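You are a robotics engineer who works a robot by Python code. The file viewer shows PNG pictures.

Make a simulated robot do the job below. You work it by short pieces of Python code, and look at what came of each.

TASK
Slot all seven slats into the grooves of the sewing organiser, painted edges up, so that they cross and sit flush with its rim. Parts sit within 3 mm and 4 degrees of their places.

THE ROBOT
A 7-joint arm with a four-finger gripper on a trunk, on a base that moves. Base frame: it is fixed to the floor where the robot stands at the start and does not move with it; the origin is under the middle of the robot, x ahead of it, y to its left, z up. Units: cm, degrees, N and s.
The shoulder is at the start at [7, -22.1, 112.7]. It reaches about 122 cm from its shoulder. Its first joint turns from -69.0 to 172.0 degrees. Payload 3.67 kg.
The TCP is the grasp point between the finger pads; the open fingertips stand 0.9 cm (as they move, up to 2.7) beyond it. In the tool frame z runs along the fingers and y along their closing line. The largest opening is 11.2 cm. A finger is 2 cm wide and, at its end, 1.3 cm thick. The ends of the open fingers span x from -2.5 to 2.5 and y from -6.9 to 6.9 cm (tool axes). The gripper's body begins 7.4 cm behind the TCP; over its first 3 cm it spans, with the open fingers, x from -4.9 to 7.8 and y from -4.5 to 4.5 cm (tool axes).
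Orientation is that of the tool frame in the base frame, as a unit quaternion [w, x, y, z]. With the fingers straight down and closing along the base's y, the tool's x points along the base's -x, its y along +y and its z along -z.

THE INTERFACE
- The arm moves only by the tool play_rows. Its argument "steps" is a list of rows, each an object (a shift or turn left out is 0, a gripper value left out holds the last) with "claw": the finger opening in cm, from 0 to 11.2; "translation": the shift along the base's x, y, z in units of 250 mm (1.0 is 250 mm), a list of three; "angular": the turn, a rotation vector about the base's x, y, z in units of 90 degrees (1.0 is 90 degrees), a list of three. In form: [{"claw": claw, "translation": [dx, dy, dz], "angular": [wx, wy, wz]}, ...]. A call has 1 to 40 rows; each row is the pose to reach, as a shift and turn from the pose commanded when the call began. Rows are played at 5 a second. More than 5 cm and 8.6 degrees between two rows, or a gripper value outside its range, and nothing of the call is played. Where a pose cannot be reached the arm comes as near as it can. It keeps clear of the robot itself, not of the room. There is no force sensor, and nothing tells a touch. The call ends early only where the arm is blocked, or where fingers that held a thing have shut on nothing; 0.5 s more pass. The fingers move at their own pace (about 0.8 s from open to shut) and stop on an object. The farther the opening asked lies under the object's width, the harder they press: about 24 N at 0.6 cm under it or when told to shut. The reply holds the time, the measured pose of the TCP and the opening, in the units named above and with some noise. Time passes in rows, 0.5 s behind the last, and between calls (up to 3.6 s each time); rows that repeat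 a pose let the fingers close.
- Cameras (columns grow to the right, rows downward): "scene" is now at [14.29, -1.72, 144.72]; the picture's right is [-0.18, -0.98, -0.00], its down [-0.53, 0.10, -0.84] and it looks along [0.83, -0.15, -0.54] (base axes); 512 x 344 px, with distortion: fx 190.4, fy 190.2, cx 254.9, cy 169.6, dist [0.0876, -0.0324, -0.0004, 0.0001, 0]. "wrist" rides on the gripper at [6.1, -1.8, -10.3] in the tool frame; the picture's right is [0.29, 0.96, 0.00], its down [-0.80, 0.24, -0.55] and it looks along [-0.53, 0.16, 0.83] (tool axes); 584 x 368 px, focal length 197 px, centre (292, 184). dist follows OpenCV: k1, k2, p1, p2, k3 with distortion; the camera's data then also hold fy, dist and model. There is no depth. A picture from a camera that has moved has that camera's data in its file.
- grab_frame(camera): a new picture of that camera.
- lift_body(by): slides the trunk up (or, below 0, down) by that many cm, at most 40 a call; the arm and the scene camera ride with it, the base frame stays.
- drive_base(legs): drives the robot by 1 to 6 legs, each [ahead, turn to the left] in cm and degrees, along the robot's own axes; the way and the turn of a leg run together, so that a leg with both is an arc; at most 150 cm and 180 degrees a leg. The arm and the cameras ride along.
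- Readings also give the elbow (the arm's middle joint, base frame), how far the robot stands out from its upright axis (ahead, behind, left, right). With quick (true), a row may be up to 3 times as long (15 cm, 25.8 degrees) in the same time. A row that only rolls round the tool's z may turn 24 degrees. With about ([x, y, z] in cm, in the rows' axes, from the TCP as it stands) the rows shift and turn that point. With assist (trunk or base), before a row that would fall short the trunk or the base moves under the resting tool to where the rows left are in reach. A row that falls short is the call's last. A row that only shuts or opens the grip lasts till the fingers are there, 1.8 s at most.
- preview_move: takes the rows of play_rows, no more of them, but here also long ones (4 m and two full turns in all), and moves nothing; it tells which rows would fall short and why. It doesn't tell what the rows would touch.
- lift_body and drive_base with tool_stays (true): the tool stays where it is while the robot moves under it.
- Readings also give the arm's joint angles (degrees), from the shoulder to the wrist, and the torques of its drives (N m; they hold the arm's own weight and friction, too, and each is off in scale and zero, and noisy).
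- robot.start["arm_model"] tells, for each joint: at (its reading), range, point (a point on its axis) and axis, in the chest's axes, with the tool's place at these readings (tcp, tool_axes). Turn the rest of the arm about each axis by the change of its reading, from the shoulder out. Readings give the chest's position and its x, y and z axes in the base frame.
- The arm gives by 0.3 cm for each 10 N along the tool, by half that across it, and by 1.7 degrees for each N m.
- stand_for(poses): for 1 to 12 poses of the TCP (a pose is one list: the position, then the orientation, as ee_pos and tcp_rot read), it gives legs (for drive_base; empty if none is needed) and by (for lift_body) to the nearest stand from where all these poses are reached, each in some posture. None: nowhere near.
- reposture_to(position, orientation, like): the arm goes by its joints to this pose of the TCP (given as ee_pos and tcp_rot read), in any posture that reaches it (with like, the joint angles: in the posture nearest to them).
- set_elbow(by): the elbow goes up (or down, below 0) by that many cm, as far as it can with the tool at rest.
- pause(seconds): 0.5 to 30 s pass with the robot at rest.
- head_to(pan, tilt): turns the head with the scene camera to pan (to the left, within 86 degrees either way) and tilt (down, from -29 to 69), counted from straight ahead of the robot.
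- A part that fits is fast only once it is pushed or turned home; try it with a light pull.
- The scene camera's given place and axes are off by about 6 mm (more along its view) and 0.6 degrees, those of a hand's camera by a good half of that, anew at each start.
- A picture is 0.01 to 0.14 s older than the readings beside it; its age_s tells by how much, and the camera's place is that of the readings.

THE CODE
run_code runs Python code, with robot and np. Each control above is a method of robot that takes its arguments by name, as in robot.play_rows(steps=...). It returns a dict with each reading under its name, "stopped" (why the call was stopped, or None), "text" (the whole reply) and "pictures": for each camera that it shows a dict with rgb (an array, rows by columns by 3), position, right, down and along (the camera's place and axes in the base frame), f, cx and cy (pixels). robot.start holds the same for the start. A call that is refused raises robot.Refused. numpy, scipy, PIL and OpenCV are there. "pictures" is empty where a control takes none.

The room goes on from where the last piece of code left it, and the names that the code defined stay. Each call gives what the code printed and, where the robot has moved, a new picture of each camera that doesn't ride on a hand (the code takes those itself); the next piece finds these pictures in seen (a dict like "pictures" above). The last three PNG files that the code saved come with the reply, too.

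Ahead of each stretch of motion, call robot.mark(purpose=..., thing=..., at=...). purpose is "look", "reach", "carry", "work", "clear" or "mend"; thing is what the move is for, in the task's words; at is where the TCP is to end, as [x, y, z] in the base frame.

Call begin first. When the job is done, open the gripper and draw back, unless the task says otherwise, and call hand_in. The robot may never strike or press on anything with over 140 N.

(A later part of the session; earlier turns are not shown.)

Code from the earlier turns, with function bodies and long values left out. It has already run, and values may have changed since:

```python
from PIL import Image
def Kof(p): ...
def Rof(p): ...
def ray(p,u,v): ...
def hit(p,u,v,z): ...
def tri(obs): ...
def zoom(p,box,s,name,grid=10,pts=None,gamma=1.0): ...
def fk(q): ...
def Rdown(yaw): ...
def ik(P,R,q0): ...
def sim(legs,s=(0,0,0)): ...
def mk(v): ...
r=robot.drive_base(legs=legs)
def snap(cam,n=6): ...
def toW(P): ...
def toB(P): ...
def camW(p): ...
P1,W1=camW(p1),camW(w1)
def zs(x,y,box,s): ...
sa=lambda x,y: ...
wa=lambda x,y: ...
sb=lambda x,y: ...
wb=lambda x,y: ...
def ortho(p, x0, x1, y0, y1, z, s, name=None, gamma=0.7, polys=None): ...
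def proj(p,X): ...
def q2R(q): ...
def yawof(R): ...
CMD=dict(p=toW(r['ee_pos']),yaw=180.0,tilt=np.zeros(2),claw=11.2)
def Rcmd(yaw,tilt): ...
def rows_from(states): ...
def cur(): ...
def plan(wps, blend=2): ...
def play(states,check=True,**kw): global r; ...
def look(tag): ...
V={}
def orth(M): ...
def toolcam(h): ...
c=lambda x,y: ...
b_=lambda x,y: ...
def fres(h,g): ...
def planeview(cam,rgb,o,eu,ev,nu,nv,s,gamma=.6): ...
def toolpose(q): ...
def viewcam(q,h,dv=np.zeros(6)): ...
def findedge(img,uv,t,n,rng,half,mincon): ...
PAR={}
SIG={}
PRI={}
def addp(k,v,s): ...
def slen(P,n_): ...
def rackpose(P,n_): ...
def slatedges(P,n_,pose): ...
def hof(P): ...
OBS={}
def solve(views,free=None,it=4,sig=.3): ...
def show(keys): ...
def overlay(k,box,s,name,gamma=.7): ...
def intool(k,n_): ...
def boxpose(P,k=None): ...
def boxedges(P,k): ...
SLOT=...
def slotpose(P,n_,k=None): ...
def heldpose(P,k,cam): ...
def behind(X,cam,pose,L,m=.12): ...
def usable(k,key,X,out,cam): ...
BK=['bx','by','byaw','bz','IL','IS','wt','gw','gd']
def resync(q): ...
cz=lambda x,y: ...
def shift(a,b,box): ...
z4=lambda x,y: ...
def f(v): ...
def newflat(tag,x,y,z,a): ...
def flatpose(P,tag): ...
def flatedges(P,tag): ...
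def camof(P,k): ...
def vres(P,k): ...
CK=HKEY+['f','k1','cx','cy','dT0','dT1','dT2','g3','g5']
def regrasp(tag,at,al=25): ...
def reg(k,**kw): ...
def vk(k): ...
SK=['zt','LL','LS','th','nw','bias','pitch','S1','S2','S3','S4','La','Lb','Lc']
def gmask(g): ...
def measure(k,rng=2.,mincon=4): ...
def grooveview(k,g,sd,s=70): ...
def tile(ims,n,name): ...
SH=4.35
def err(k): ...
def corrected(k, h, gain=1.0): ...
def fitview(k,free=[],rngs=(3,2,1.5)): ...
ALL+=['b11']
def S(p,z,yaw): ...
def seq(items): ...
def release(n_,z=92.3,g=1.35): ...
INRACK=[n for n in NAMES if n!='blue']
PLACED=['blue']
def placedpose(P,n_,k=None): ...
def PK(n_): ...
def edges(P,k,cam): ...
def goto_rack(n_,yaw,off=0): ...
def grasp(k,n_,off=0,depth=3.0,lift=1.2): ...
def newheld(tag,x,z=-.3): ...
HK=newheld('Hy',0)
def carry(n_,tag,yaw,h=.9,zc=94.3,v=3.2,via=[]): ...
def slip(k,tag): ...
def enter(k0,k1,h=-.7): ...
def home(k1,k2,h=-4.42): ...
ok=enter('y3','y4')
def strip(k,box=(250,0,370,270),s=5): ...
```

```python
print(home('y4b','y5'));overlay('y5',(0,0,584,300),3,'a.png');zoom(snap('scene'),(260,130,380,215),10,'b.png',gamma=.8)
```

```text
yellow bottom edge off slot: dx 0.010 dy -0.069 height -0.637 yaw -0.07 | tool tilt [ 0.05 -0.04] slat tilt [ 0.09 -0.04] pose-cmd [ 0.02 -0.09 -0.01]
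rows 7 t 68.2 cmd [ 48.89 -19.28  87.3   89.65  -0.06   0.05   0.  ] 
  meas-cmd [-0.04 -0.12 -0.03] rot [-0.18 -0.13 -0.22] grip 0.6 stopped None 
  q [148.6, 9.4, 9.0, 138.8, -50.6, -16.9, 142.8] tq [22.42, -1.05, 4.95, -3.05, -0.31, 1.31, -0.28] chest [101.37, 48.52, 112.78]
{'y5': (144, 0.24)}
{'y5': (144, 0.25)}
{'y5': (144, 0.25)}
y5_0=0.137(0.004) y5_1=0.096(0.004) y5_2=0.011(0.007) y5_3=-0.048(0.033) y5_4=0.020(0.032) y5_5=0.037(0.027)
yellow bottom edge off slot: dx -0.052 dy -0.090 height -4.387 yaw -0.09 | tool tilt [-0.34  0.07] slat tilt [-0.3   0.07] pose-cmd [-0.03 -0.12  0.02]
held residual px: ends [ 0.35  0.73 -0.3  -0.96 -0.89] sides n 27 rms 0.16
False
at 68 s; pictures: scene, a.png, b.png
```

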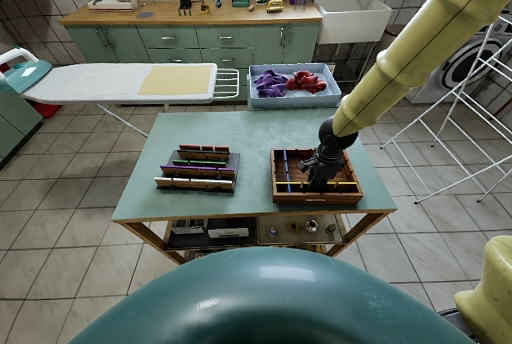

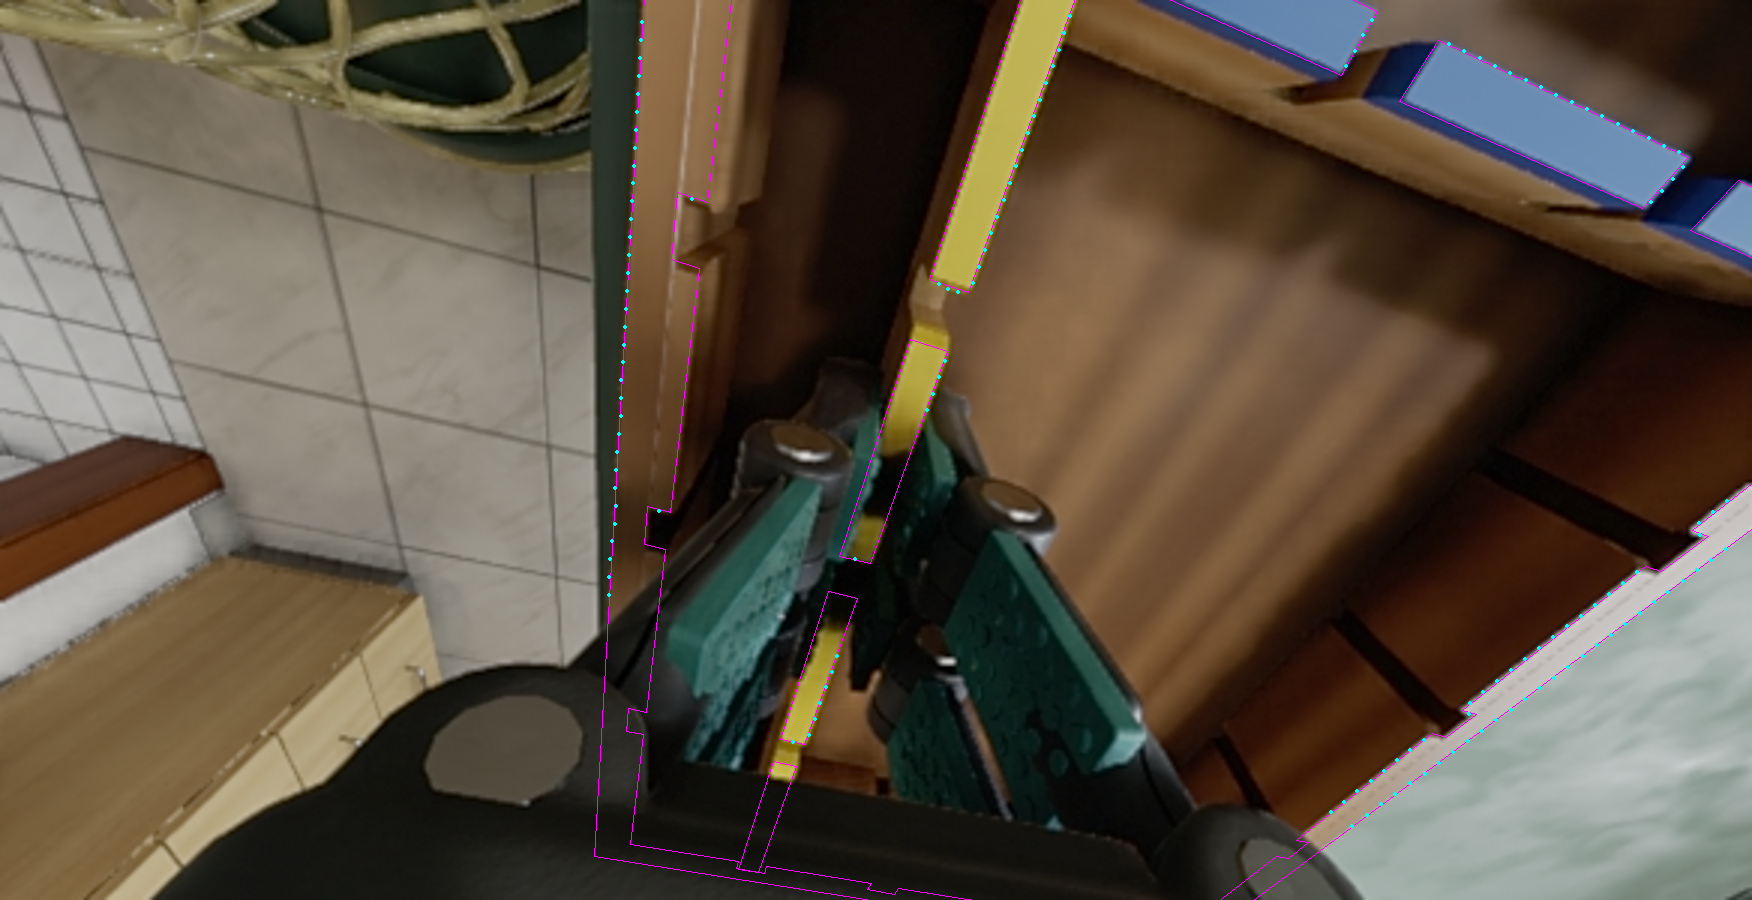

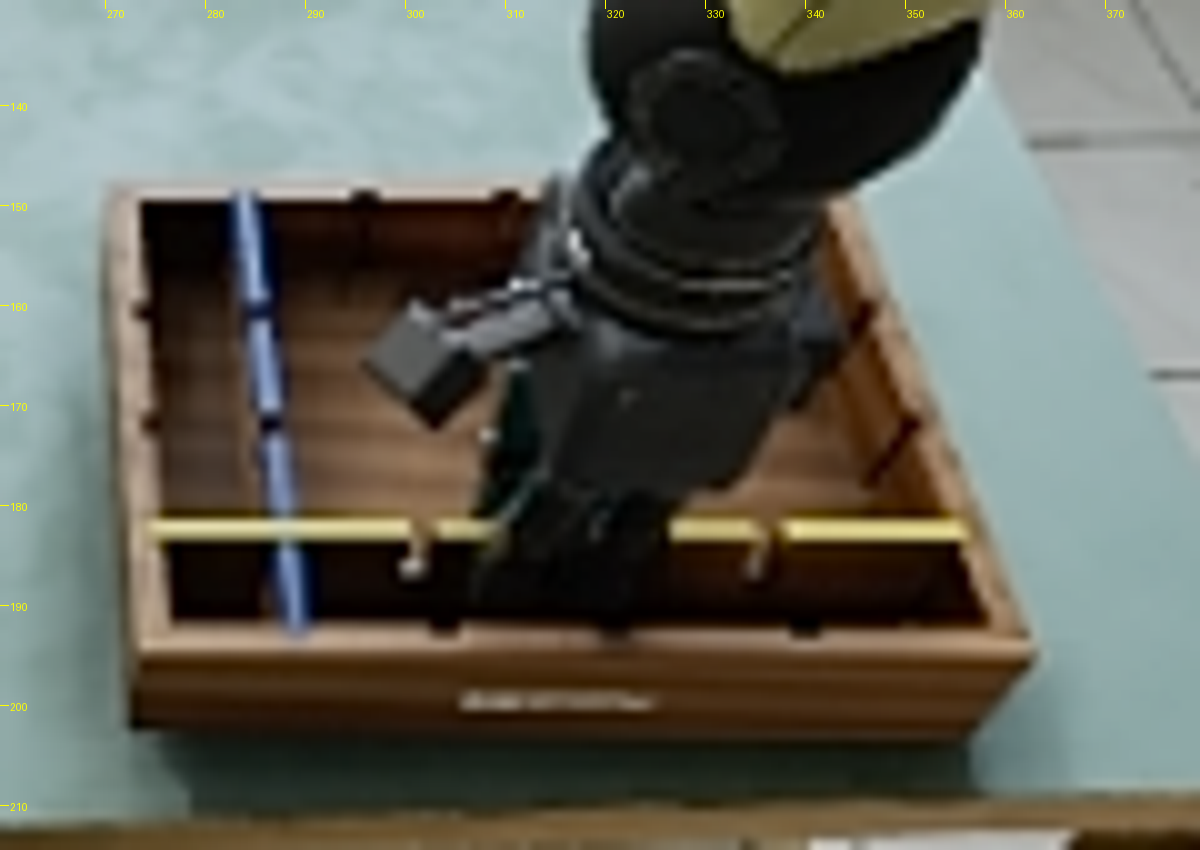

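```python
release('yellow');PLACED.append('yellow')
look('y6');reg('y6',box=True,placed=PLACED[:]);fitview('y6',PK('blue')+PK('yellow'));overlay('y6',(0,0,584,300),3,'a.png')
assert abs(PAR['yellowPz'])<.4
goto_rack('red',90)
look('r1');reg('r1',rack=INRACK[:]);fitview('r1',rngs=(4,2,1.5));intool('r1','red');overlay('r1',(0,0,584,300),3,'b.png')
s3=camW(snap('scene'));print('box',shift(P1,s3,(345,186,372,208)),shift(P1,s3,(266,193,300,208)),'table',shift(P1,s3,(370,190,410,225)))
```

```text
rows 5 t 69.9 cmd [ 48.89 -19.28  92.3   89.65  -0.06   0.05   1.35] 
  meas-cmd [-0.   0.   0.1] rot [ 0.06 -0.05 -0.22] grip 1.43 stopped None 
  q [154.6, 15.0, 11.9, 138.9, -47.5, -25.6, 139.7] tq [21.2, -7.08, 4.8, -5.02, -0.35, -0.02, -0.35] chest [101.33, 48.5, 112.8]
{'y6': (174, 0.08)}
{'y6': (172, 0.09)}
{'y6': (172, 0.09)}
bluePx=-0.005(0.015) bluePy=0.033(0.026) bluePz=-0.042(0.052) bluePp=0.044(0.199) bluePw=0.164(0.057) yellowPx=-0.050(0.013) yellowPy=0.031(0.023) yellowPz=-0.001(0.084) yellowPp=-0.107(0.280) yellowPw=0.012(0.064) y6_0=0.091(0.008) y6_1=0.065(0.012) y6_2=-0.085(0.010) y6_3=0.034(0.032) y6_4=-0.012(0.044) y6_5=0.028(0.032)
rows 14 t 73.0 cmd [66.91 21.01 91.2  85.87  0.    0.    1.35] 
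  meas-cmd [ 0.18 -0.16 -0.03] rot [0.06 0.34 0.11] grip 1.43 stopped None 
  q [132.8, -12.5, 38.6, 93.5, -28.5, -45.3, 150.7] tq [30.78, 19.32, 6.14, -9.3, -0.48, 0.16, -0.26] chest [101.37, 48.51, 112.78]
{'r1': (141, 0.11)}
{'r1': (148, 0.12)}
{'r1': (148, 0.12)}
r1_0=0.022(0.004) r1_1=-0.024(0.015) r1_2=0.029(0.010) r1_3=-0.009(0.034) r1_4=-0.097(0.033) r1_5=0.040(0.028)
tips: across 0.037 along -0.218 above 1.192 yaw err 0.12 tool z [-0.15  0.01] pose-cmd [-0.01 -0.2  -0.09]
box [-0.38  0.56] [-0.6   0.42] table [-8.98  4.05]
at 73 s; pictures: scene, a.png, b.png
```

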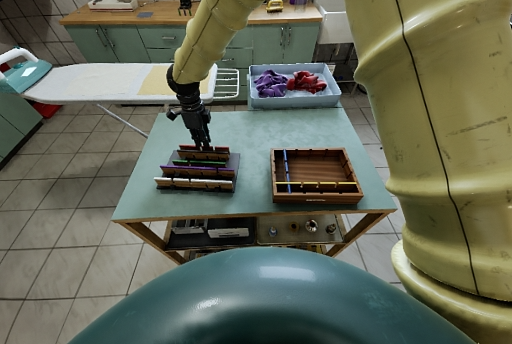

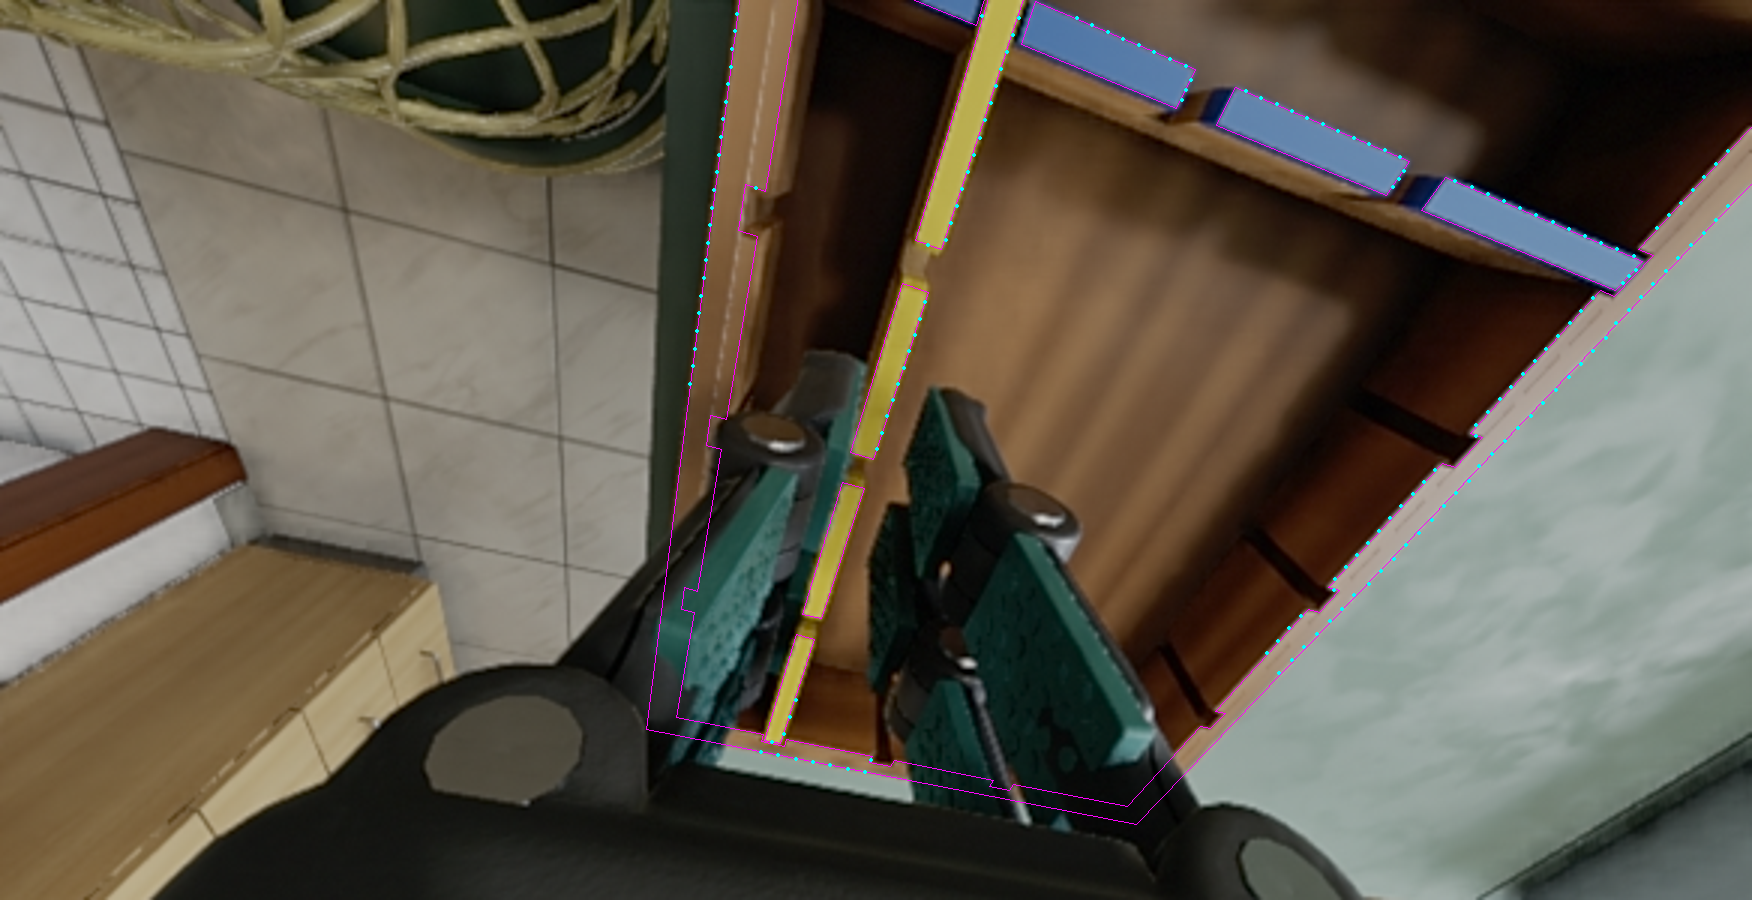

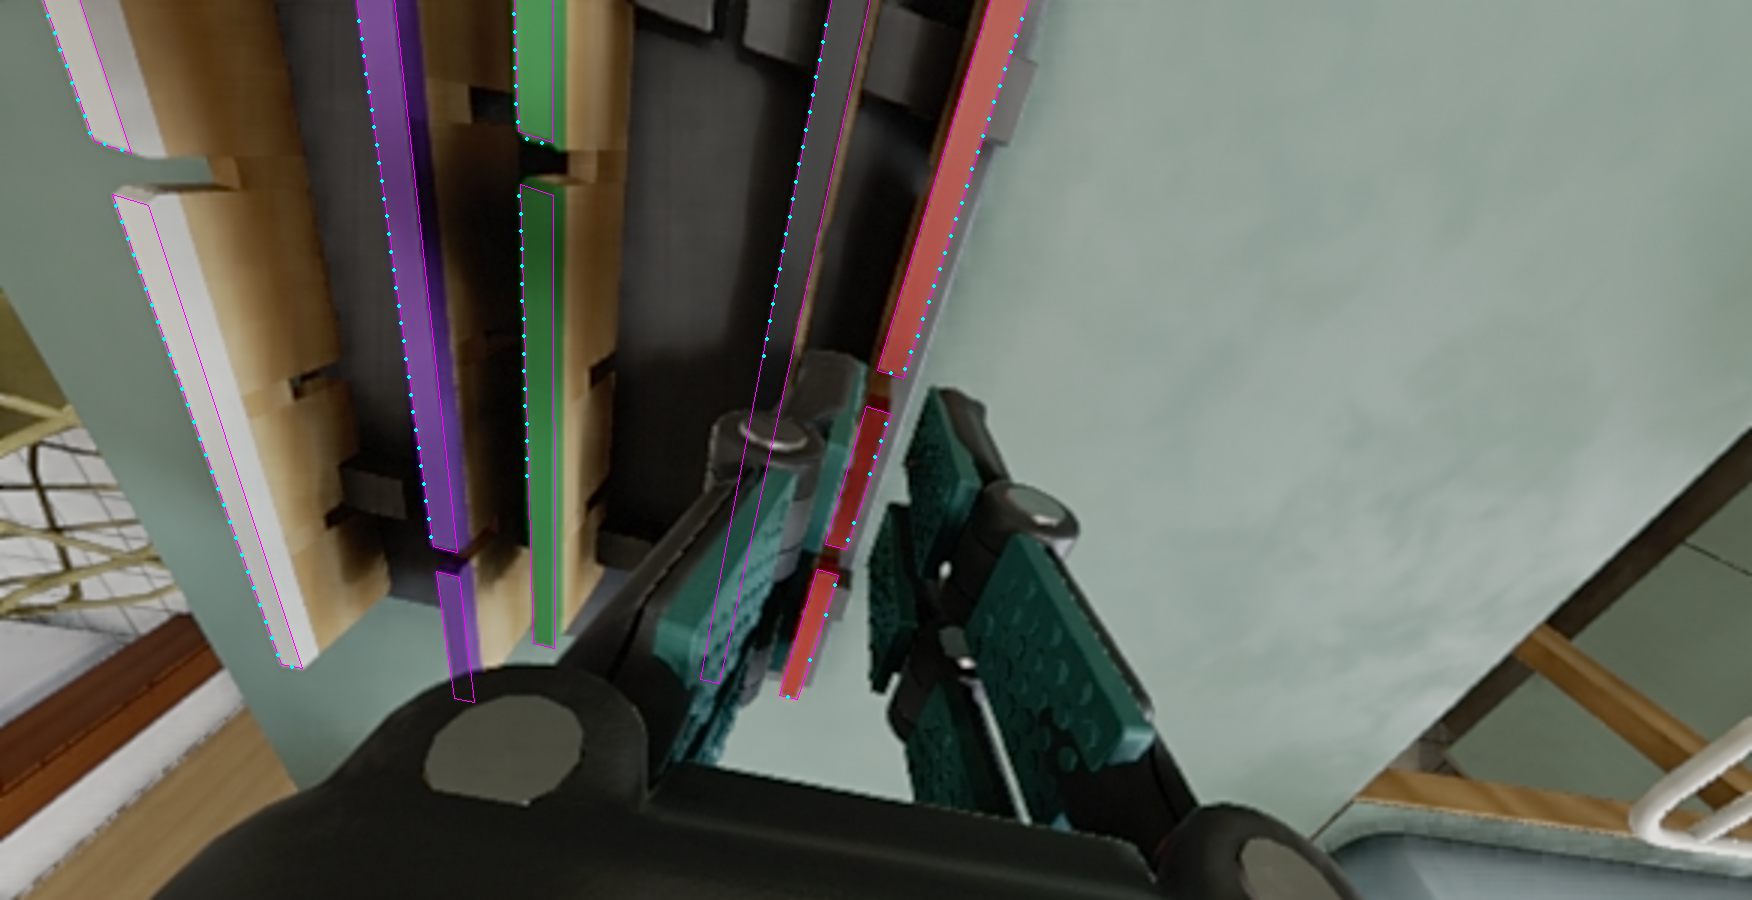

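```python
for k in('y4','y5','b7'):
    for i in range(3,6): SIG[k+'_%d'%i]=.4
    for i in range(3): SIG[k+'_%d'%i]=.15
    fitview(k,rngs=(1.5,))
    if k!='b7': err(k)
grasp('r1','red');INRACK.remove('red')
look('r2');HK=newheld('Hr',0);reg('r2',rack=INRACK[:],held=('red',1,'Hr'));fitview('r2',HK);slip('r2','Hr');overlay('r2',(0,0,450,280),4,'a.png')
```

```text
{'y4': (181, 0.22)}
y4_0=0.101(0.008) y4_1=0.154(0.007) y4_2=0.028(0.013) y4_3=0.001(0.040) y4_4=0.186(0.058) y4_5=0.139(0.026)
yellow bottom edge off slot: dx 0.022 dy -0.057 height -0.605 yaw -0.02 | tool tilt [0.07 0.12] slat tilt [0.11 0.12] pose-cmd [ 0.04 -0.08  0.02]
{'y5': (144, 0.23)}
y5_0=0.149(0.005) y5_1=0.112(0.005) y5_2=0.038(0.010) y5_3=-0.105(0.047) y5_4=0.138(0.045) y5_5=0.068(0.031)
yellow bottom edge off slot: dx -0.048 dy -0.078 height -4.361 yaw -0.06 | tool tilt [-0.4   0.19] slat tilt [-0.35  0.19] pose-cmd [-0.02 -0.11  0.05]
{'b7': (132, 0.45)}
b7_0=0.102(0.006) b7_1=0.123(0.006) b7_2=-0.114(0.008) b7_3=-0.124(0.068) b7_4=0.109(0.064) b7_5=0.013(0.033)
tips: across 0.037 along -0.218 above 1.192 yaw err 0.12 tool z [-0.15  0.01] pose-cmd [-0.01 -0.2  -0.09]
rows 7 t 75.6 cmd [66.97 21.21 88.21 85.82 -0.01 -0.08  0.  ] 
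  meas-cmd [-0.1  -0.16  0.06] rot [ 0.1  -0.05  0.05] grip 0.59 stopped None 
  q [131.0, -13.9, 37.4, 93.5, -29.5, -42.8, 151.7] tq [31.47, 20.74, 6.37, -9.9, -0.38, 0.06, -0.37] chest [101.37, 48.52, 112.83]
{'r2': (150, 0.19)}
{'r2': (147, 0.18)}
{'r2': (147, 0.18)}
Hrx=0.087(0.031) Hry=-0.036(0.011) Hrz=-0.336(0.055) Hrp=0.093(0.246) Hrw=0.098(0.053) r2_0=0.005(0.005) r2_1=0.016(0.010) r2_2=-0.146(0.012) r2_3=-0.088(0.034) r2_4=0.118(0.038) r2_5=0.064(0.031)
held residual px: ends [-0.07 -0.11  0.2 ] sides n 28 rms 0.26
at 76 s; pictures: scene, a.png
```

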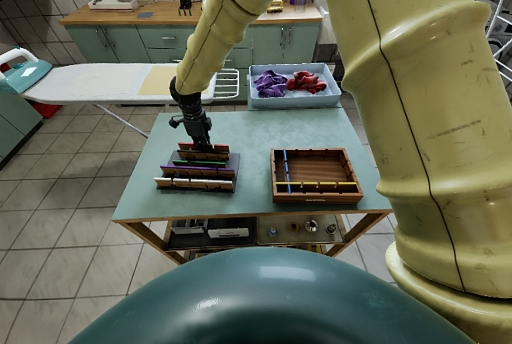

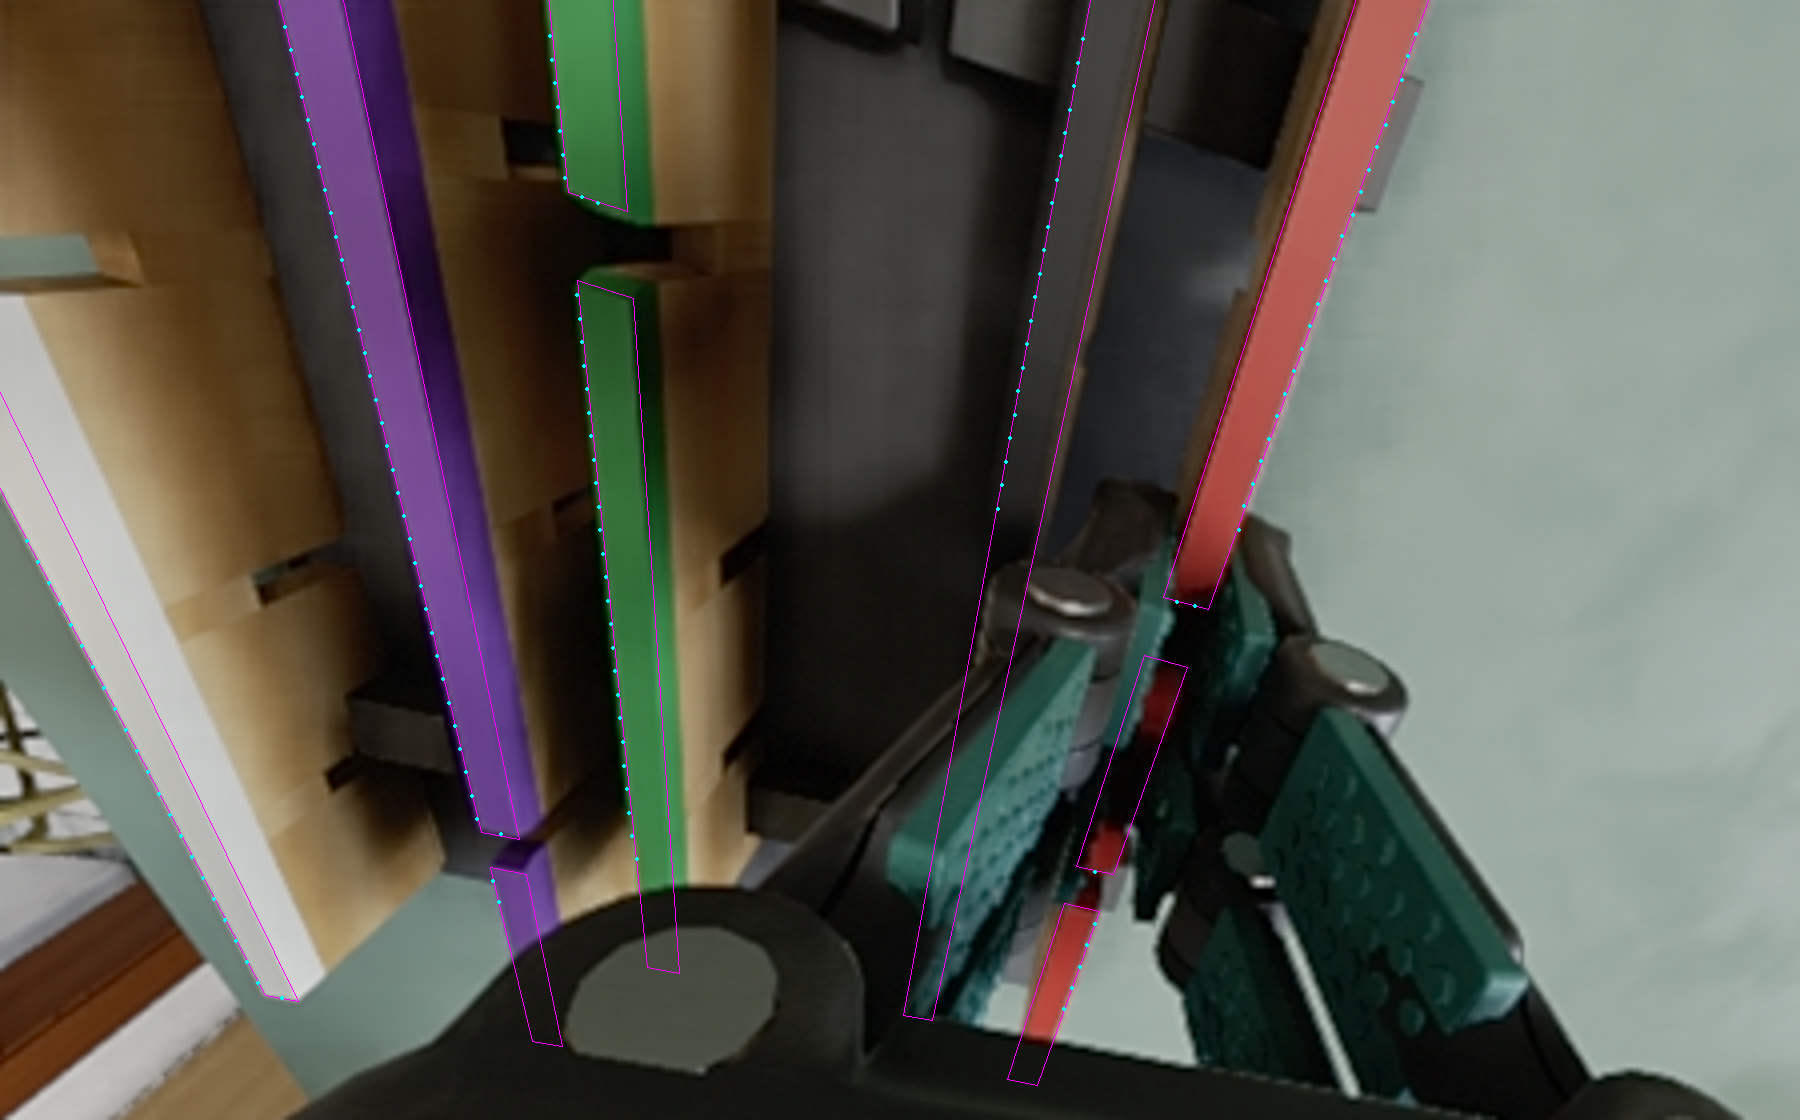

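```python
def priorx(k,n_,tag):
    cam=camof(PAR,k);c_,ex,ey=rackpose(PAR,n_);x=(c_+[0,0,1.2]-cam['P'])@cam['R'][:,0];print('x from rack',round(x,3),'seen',round(PAR[tag+'x'],3));PRI[tag+'x']=x;SIG[tag+'x']=.05
priorx('r2','red','Hr');priorx('y2','yellow','Hy')
carry('red','Hr',180)
look('r3');reg('r3',box=True,placed=PLACED[:],held=('red',1,'Hr'));fitview('r3')
ALL+=['y2','y3','y6','r1','r2','r3'];ALL.remove('b7');solve(ALL,sig=.3,it=2);show(CK+SK+BK+HK+PK('blue')+PK('yellow'));err('r3');slip('r3','Hr');overlay('r3',(0,0,584,300),3,'a.png')
```

```text
x from rack -0.009 seen 0.087
x from rack 0.177 seen 0.145
rows 18 t 80.5 cmd [ 54.78 -14.97  92.56 179.57   0.     0.     0.  ] 
  meas-cmd [ 0.06 -0.23  0.03] rot [0.   0.   0.03] grip 0.59 stopped None 
  q [140.0, 32.6, 33.2, 130.8, -67.7, -48.8, 69.0] tq [25.43, -12.9, 11.95, -4.72, -0.41, 0.09, -0.27] chest [101.33, 48.52, 112.79]
{'r3': (269, 0.19)}
{'r3': (268, 0.19)}
{'r3': (269, 0.19)}
r3_0=0.175(0.003) r3_1=0.031(0.007) r3_2=0.063(0.005) r3_3=0.033(0.027) r3_4=0.035(0.026) r3_5=0.074(0.013)
{'w1': (191, 0.1), 'b1': (172, 0.11), 'b2': (183, 0.1), 'b3': (206, 0.09), 'b4': (244, 0.12), 'fing': (22, 0.19), 'b5': (229, 0.1), 'b10': (180, 0.12), 'b6': (196, 0.1), 'b11': (153, 0.11), 'b14': (136, 0.09), 'y1': (168, 0.07), 'y2': (205, 0.07), 'y3': (187, 0.08), 'y6': (172, 0.1), 'r1': (148, 0.11), 'r2': (147, 0.12), 'r3': (269, 0.1)}
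h0=0.014(0.022) h1=0.329(0.016) h2=0.066(0.071) h3=0.244(0.027) h4=-0.419(0.062) h5=-0.055(0.039) f=197.265(0.311) k1=-0.000(0.000) cx=291.709(0.140) cy=183.411(0.265) dT0=0.027(0.047) dT1=-0.025(0.028) dT2=0.006(0.070) g3=2.706(0.097) g5=0.152(0.036) zt=87.242(0.072) LL=26.677(0.035) LS=19.694(0.023) th=0.615(0.004) nw=0.961(0.012) bias=0.474(0.025) pitch=2.697(0.008) S1=8.826(0.030) S2=4.216(0.012) S3=-1.193(0.010) S4=-7.182(0.011) La=3.785(0.009) Lb=-1.380(0.009) Lc=-5.742(0.012) bx=54.664(0.023) by=-19.259(0.025) byaw=-0.442(0.040) bz=87.657(0.072) IL=26.038(0.031) IS=19.029(0.023) wt=1.033(0.004) gw=0.930(0.018) gd=0.426(0.005) Hrx=0.027(0.029) Hry=-0.035(0.015) Hrz=-0.306(0.074) Hrp=0.072(0.243) Hrw=0.106(0.054) bluePx=0.011(0.028) bluePy=0.035(0.013) bluePz=-0.011(0.019) bluePp=-0.206(0.099) bluePw=0.095(0.039) yellowPx=-0.054(0.013) yellowPy=0.015(0.017) yellowPz=0.020(0.031) yellowPp=0.073(0.127) yellowPw=0.062(0.030)
red bottom edge off slot: dx 0.033 dy -0.172 height 0.817 yaw -0.04 | tool tilt [0.12 0.01] slat tilt [0.12 0.09] pose-cmd [-0.02 -0.22 -0.05]
held residual px: ends [-0.07 -0.36 -0.46] sides n 28 rms 0.2
at 80 s; pictures: scene, a.png
```

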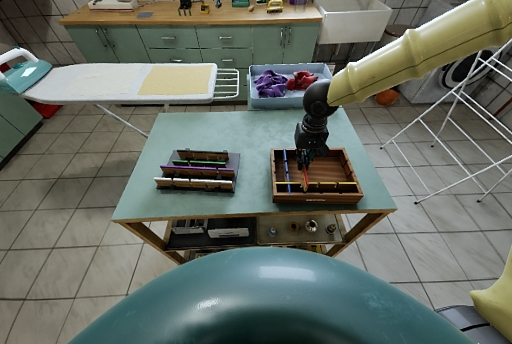

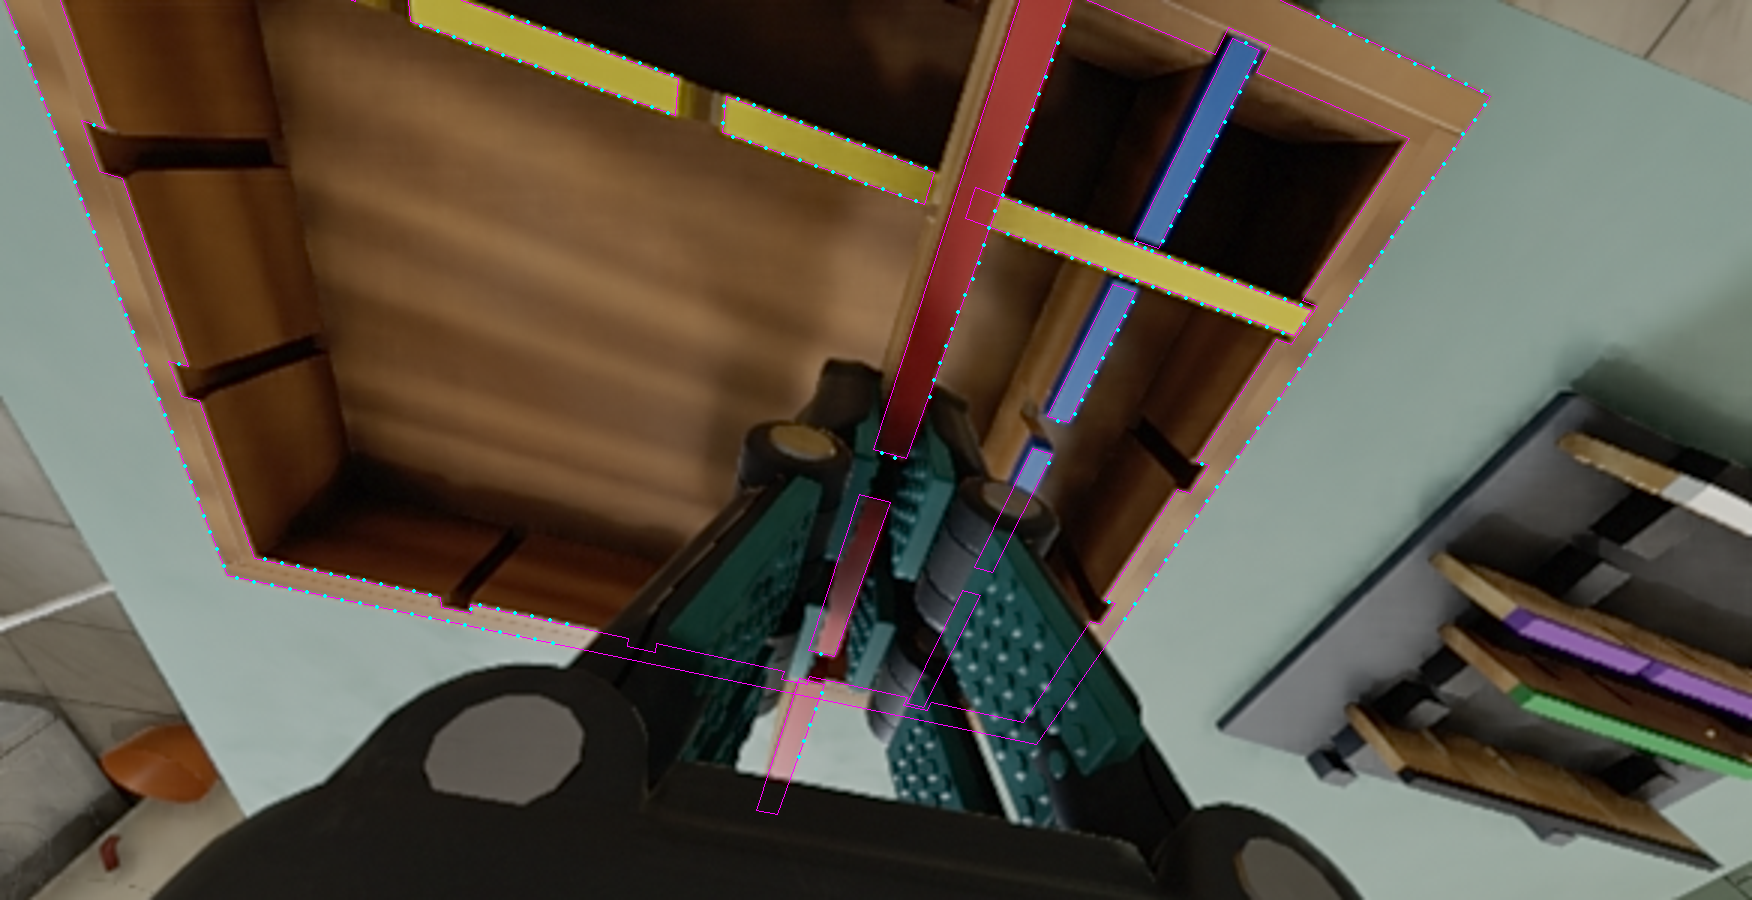

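```python
def slip(k,tag=None):
    O=OBS[k];n_=V[k]['held'][0];rs=vres(PAR,k);e=np.array([x for x,o in zip(rs,O) if o[0][0]==n_ and o[0][1]=='e']);s_=np.array([x for x,o in zip(rs,O) if o[0][0]==n_ and o[0][1]=='s'])
    print('held residual px: ends',e,'sides n',len(s_),'rms',np.sqrt(np.mean(s_**2)).round(2) if len(s_) else None)
    return len(s_)>8 and np.median(np.abs(s_))<.45 and (len(e)==0 or np.median(np.abs(e))<.95)
def near(k0,k1,h=.3):
    w_=corrected(k0,h,.9);w_['n']=2;play(plan([w_],blend=0.01))
    look(k1);reg(k1,**{a:V[k0].get(a,[]) for a in('rack','box','placed','held')});fitview(k1)
def good(k):
    d,ya=err(k)[:2];n_=V[k]['held'][0];i=1 if SLOT[n_][0][0]=='S' else 0
    return abs(d[i])+abs(np.radians(ya))*slen(PAR,n_)/2<.11 and abs(d[1-i])<.11
near('r3','r4')
if good('r4'):
    ok=enter('r4','r5');print(ok);overlay('r5',(0,0,584,300),3,'a.png')
    if ok: print(home('r5','r6',-4.35));overlay('r6',(0,0,584,300),3,'b.png')
```

```text
red bottom edge off slot: dx 0.033 dy -0.172 height 0.817 yaw -0.04 | tool tilt [0.12 0.01] slat tilt [0.12 0.09] pose-cmd [-0.02 -0.22 -0.05]
rows 3 t 81.5 cmd [ 54.75 -14.81  92.05 179.61  -0.1   -0.01   0.  ] 
  meas-cmd [ 0.03 -0.12 -0.03] rot [ 0.1   0.01 -0.01] grip 0.59 stopped None 
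  q [139.6, 32.1, 33.1, 130.8, -68.1, -48.2, 69.5] tq [25.61, -11.9, 11.73, -4.47, -0.47, 0.19, -0.3] chest [101.33, 48.5, 112.79]
{'r4': (266, 0.11)}
{'r4': (264, 0.1)}
{'r4': (264, 0.09)}
r4_0=-0.049(0.003) r4_1=-0.019(0.006) r4_2=-0.043(0.005) r4_3=0.031(0.025) r4_4=0.029(0.028) r4_5=0.023(0.012)
red bottom edge off slot: dx 0.054 dy 0.111 height 0.350 yaw -0.03 | tool tilt [0.12 0.03] slat tilt [0.12 0.1 ] pose-cmd [ 0.04 -0.1   0.  ]
at 81 s; pictures: scene
```

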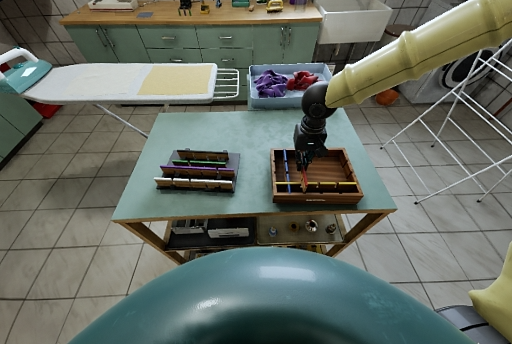

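```python
def corrected(k,h,gain=.65):
    d,ya,tl,bot,cam=err(k);gain=min(gain,.7)
    return dict(p=CMD['p']-np.r_[d[:2]*gain,d[2]-h],yaw=CMD['yaw']-(ya*.6 if abs(ya)>.12 else 0))
ok=enter('r4','r5');print(ok);overlay('r5',(0,0,584,300),3,'a.png')
if ok: print(home('r5','r6',-4.35));overlay('r6',(0,0,584,300),3,'b.png')
```

```text
red bottom edge off slot: dx 0.054 dy 0.111 height 0.350 yaw -0.03 | tool tilt [0.12 0.03] slat tilt [0.12 0.1 ] pose-cmd [ 0.04 -0.1   0.  ]
rows 5 t 82.7 cmd [ 54.71 -14.88  91.   179.61  -0.1   -0.01   0.  ] 
  meas-cmd [-0.03 -0.06  0.04] rot [-0.04  0.19 -0.01] grip 0.59 stopped None 
  q [138.9, 31.2, 32.4, 130.8, -69.1, -47.2, 70.4] tq [25.37, -12.45, 13.04, -4.21, -0.34, 1.09, -0.26] chest [101.32, 48.5, 112.79]
{'r5': (267, 0.1)}
{'r5': (264, 0.11)}
{'r5': (264, 0.11)}
r5_0=0.077(0.002) r5_1=-0.005(0.006) r5_2=0.082(0.004) r5_3=0.029(0.024) r5_4=0.036(0.029) r5_5=0.013(0.011)
red bottom edge off slot: dx -0.070 dy 0.008 height -0.707 yaw -0.04 | tool tilt [-0.25  0.14] slat tilt [-0.25  0.21] pose-cmd [-0.04 -0.1  -0.01]
held residual px: ends [-0.08 -0.28 -0.46] sides n 29 rms 0.52
False
at 83 s; pictures: scene, a.png
```

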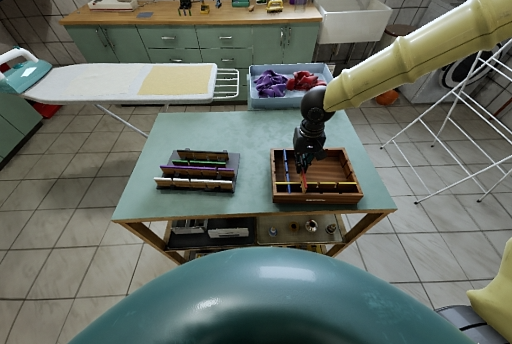

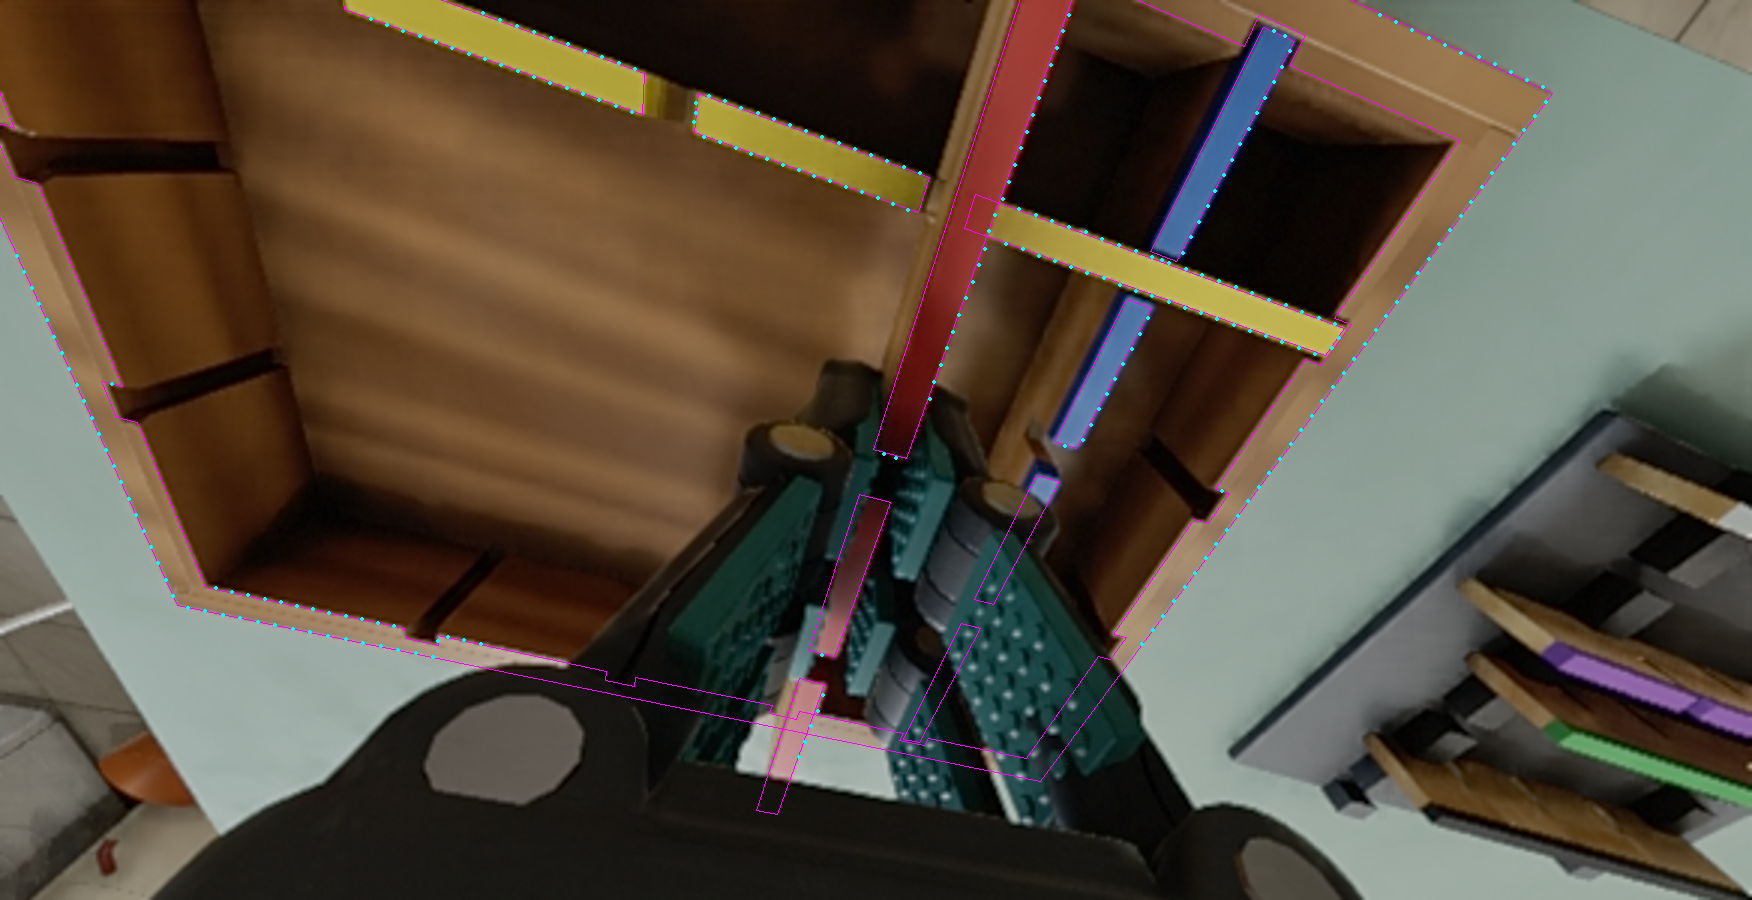

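```python
def home(k1,k2,h=-4.35,ease=(0,0)):
    d,ya,tl,bot,cam=err(k1)
    play(plan([dict(d=[ease[0],ease[1],-.6],v=.7),dict(d=[0,0,h+1.0-d[2]],v=.8),dict(d=[0,0,-.4],v=.4)],blend=1))
    look(k2);reg(k2,**{a:V[k1].get(a,[]) for a in('rack','box','placed','held')});fitview(k2);d=err(k2)[0]
    return slip(k2) and abs(d[2]-h)<.25 and not r['stopped']
print(home('r5','r6',ease=(0,-.1)));overlay('r6',(0,0,584,300),3,'b.png')
```

```text
red bottom edge off slot: dx -0.070 dy 0.008 height -0.707 yaw -0.04 | tool tilt [-0.25  0.14] slat tilt [-0.25  0.21] pose-cmd [-0.04 -0.1  -0.01]
rows 7 t 84.5 cmd [ 54.71 -14.98  87.35 179.61  -0.1   -0.01   0.  ] 
  meas-cmd [ 0.06 -0.19  0.11] rot [ 0.12  0.17 -0.1 ] grip 0.59 stopped None 
  q [135.6, 30.2, 30.9, 130.7, -73.5, -44.1, 73.1] tq [25.35, -9.88, 10.59, -3.71, -0.47, -0.33, -0.33] chest [101.33, 48.52, 112.76]
{'r6': (262, 0.14)}
{'r6': (264, 0.13)}
{'r6': (262, 0.13)}
r6_0=0.063(0.001) r6_1=0.056(0.005) r6_2=-0.098(0.004) r6_3=0.099(0.020) r6_4=0.039(0.028) r6_5=0.099(0.011)
red bottom edge off slot: dx -0.019 dy -0.095 height -4.283 yaw 0.01 | tool tilt [0.13 0.09] slat tilt [0.13 0.16] pose-cmd [ 0.01 -0.13  0.06]
held residual px: ends [-0.08 -0.21 -0.43] sides n 29 rms 0.54
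False
at 85 s; pictures: scene, b.png
```

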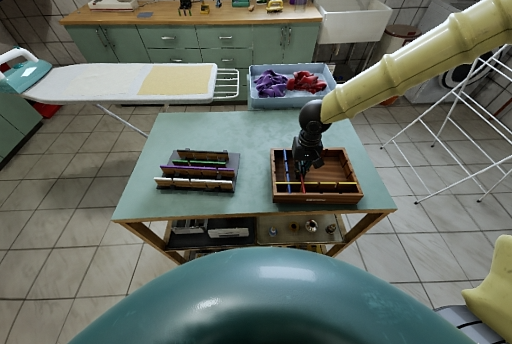

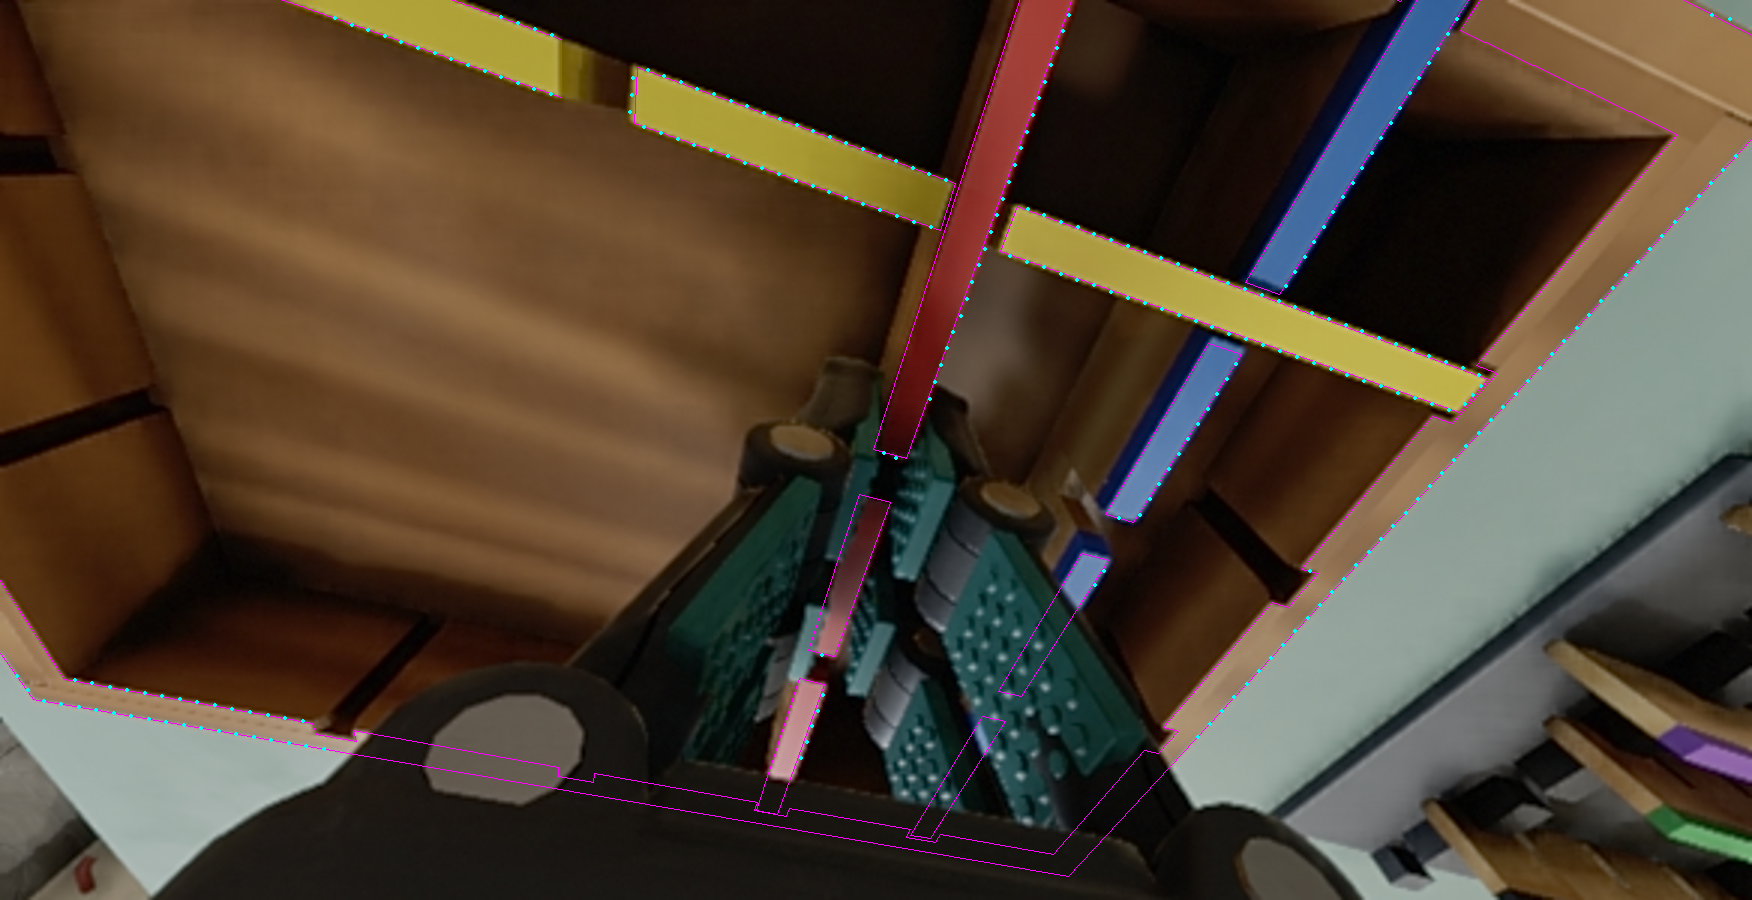

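```python
release('red');PLACED.append('red')
def allPK(): return sum([PK(n) for n in PLACED],[])
look('r7');reg('r7',box=True,placed=PLACED[:]);fitview('r7',allPK());overlay('r7',(0,0,584,300),3,'a.png')
assert abs(PAR['redPz'])<.4
print(robot.preview_move(steps=rows_from(seq([('white',90,270)])))['text'])
goto_rack('white',90)
look('h1');reg('h1',rack=INRACK[:]);fitview('h1',rngs=(4,2,1.5));intool('h1','white');overlay('h1',(0,0,584,300),3,'b.png')
```

```text
rows 5 t 86.2 cmd [ 54.71 -14.98  92.3  179.61  -0.1   -0.01   1.35] 
  meas-cmd [ 0.14 -0.15  0.02] rot [ 0.12  0.17 -0.1 ] grip 1.41 stopped None 
  q [139.8, 32.4, 33.2, 130.8, -67.9, -48.6, 69.3] tq [24.88, -11.31, 12.11, -4.76, -0.36, -0.01, -0.37] chest [101.34, 48.51, 112.81]
{'r7': (245, 0.07)}
{'r7': (250, 0.08)}
{'r7': (251, 0.08)}
bluePx=0.035(0.024) bluePy=-0.028(0.014) bluePz=0.079(0.055) bluePp=-0.055(0.242) bluePw=0.014(0.109) yellowPx=-0.053(0.006) yellowPy=-0.047(0.013) yellowPz=0.044(0.042) yellowPp=0.058(0.213) yellowPw=0.093(0.025) redPx=-0.074(0.023) redPy=-0.069(0.050) redPz=0.036(0.174) redPp=-0.007(0.294) redPw=-0.050(0.086) r7_0=0.084(0.007) r7_1=-0.069(0.011) r7_2=-0.114(0.005) r7_3=0.021(0.035) r7_4=0.014(0.031) r7_5=0.005(0.018)
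every row is in reach
rows 15 t 90.1 cmd [50.8  22.17 91.2  85.87  0.    0.    1.35] 
  meas-cmd [-0.05  0.01  0.09] rot [-0.19  0.26 -0.23] grip 1.41 stopped None 
  q [141.7, -14.2, 46.6, 111.5, -32.0, -36.6, 166.5] tq [24.78, 25.56, 5.86, -7.46, -0.41, 0.13, -0.31] chest [101.25, 48.54, 112.73]
{'h1': (135, 0.06)}
{'h1': (135, 0.06)}
{'h1': (135, 0.06)}
h1_0=0.051(0.004) h1_1=-0.018(0.009) h1_2=0.071(0.012) h1_3=-0.005(0.039) h1_4=-0.041(0.040) h1_5=0.031(0.025)
tips: across -0.023 along -0.092 above 1.302 yaw err -0.21 tool z [-0.29 -0.15] pose-cmd [-0.04 -0.05  0.04]
at 90 s; pictures: scene, a.png, b.png
```

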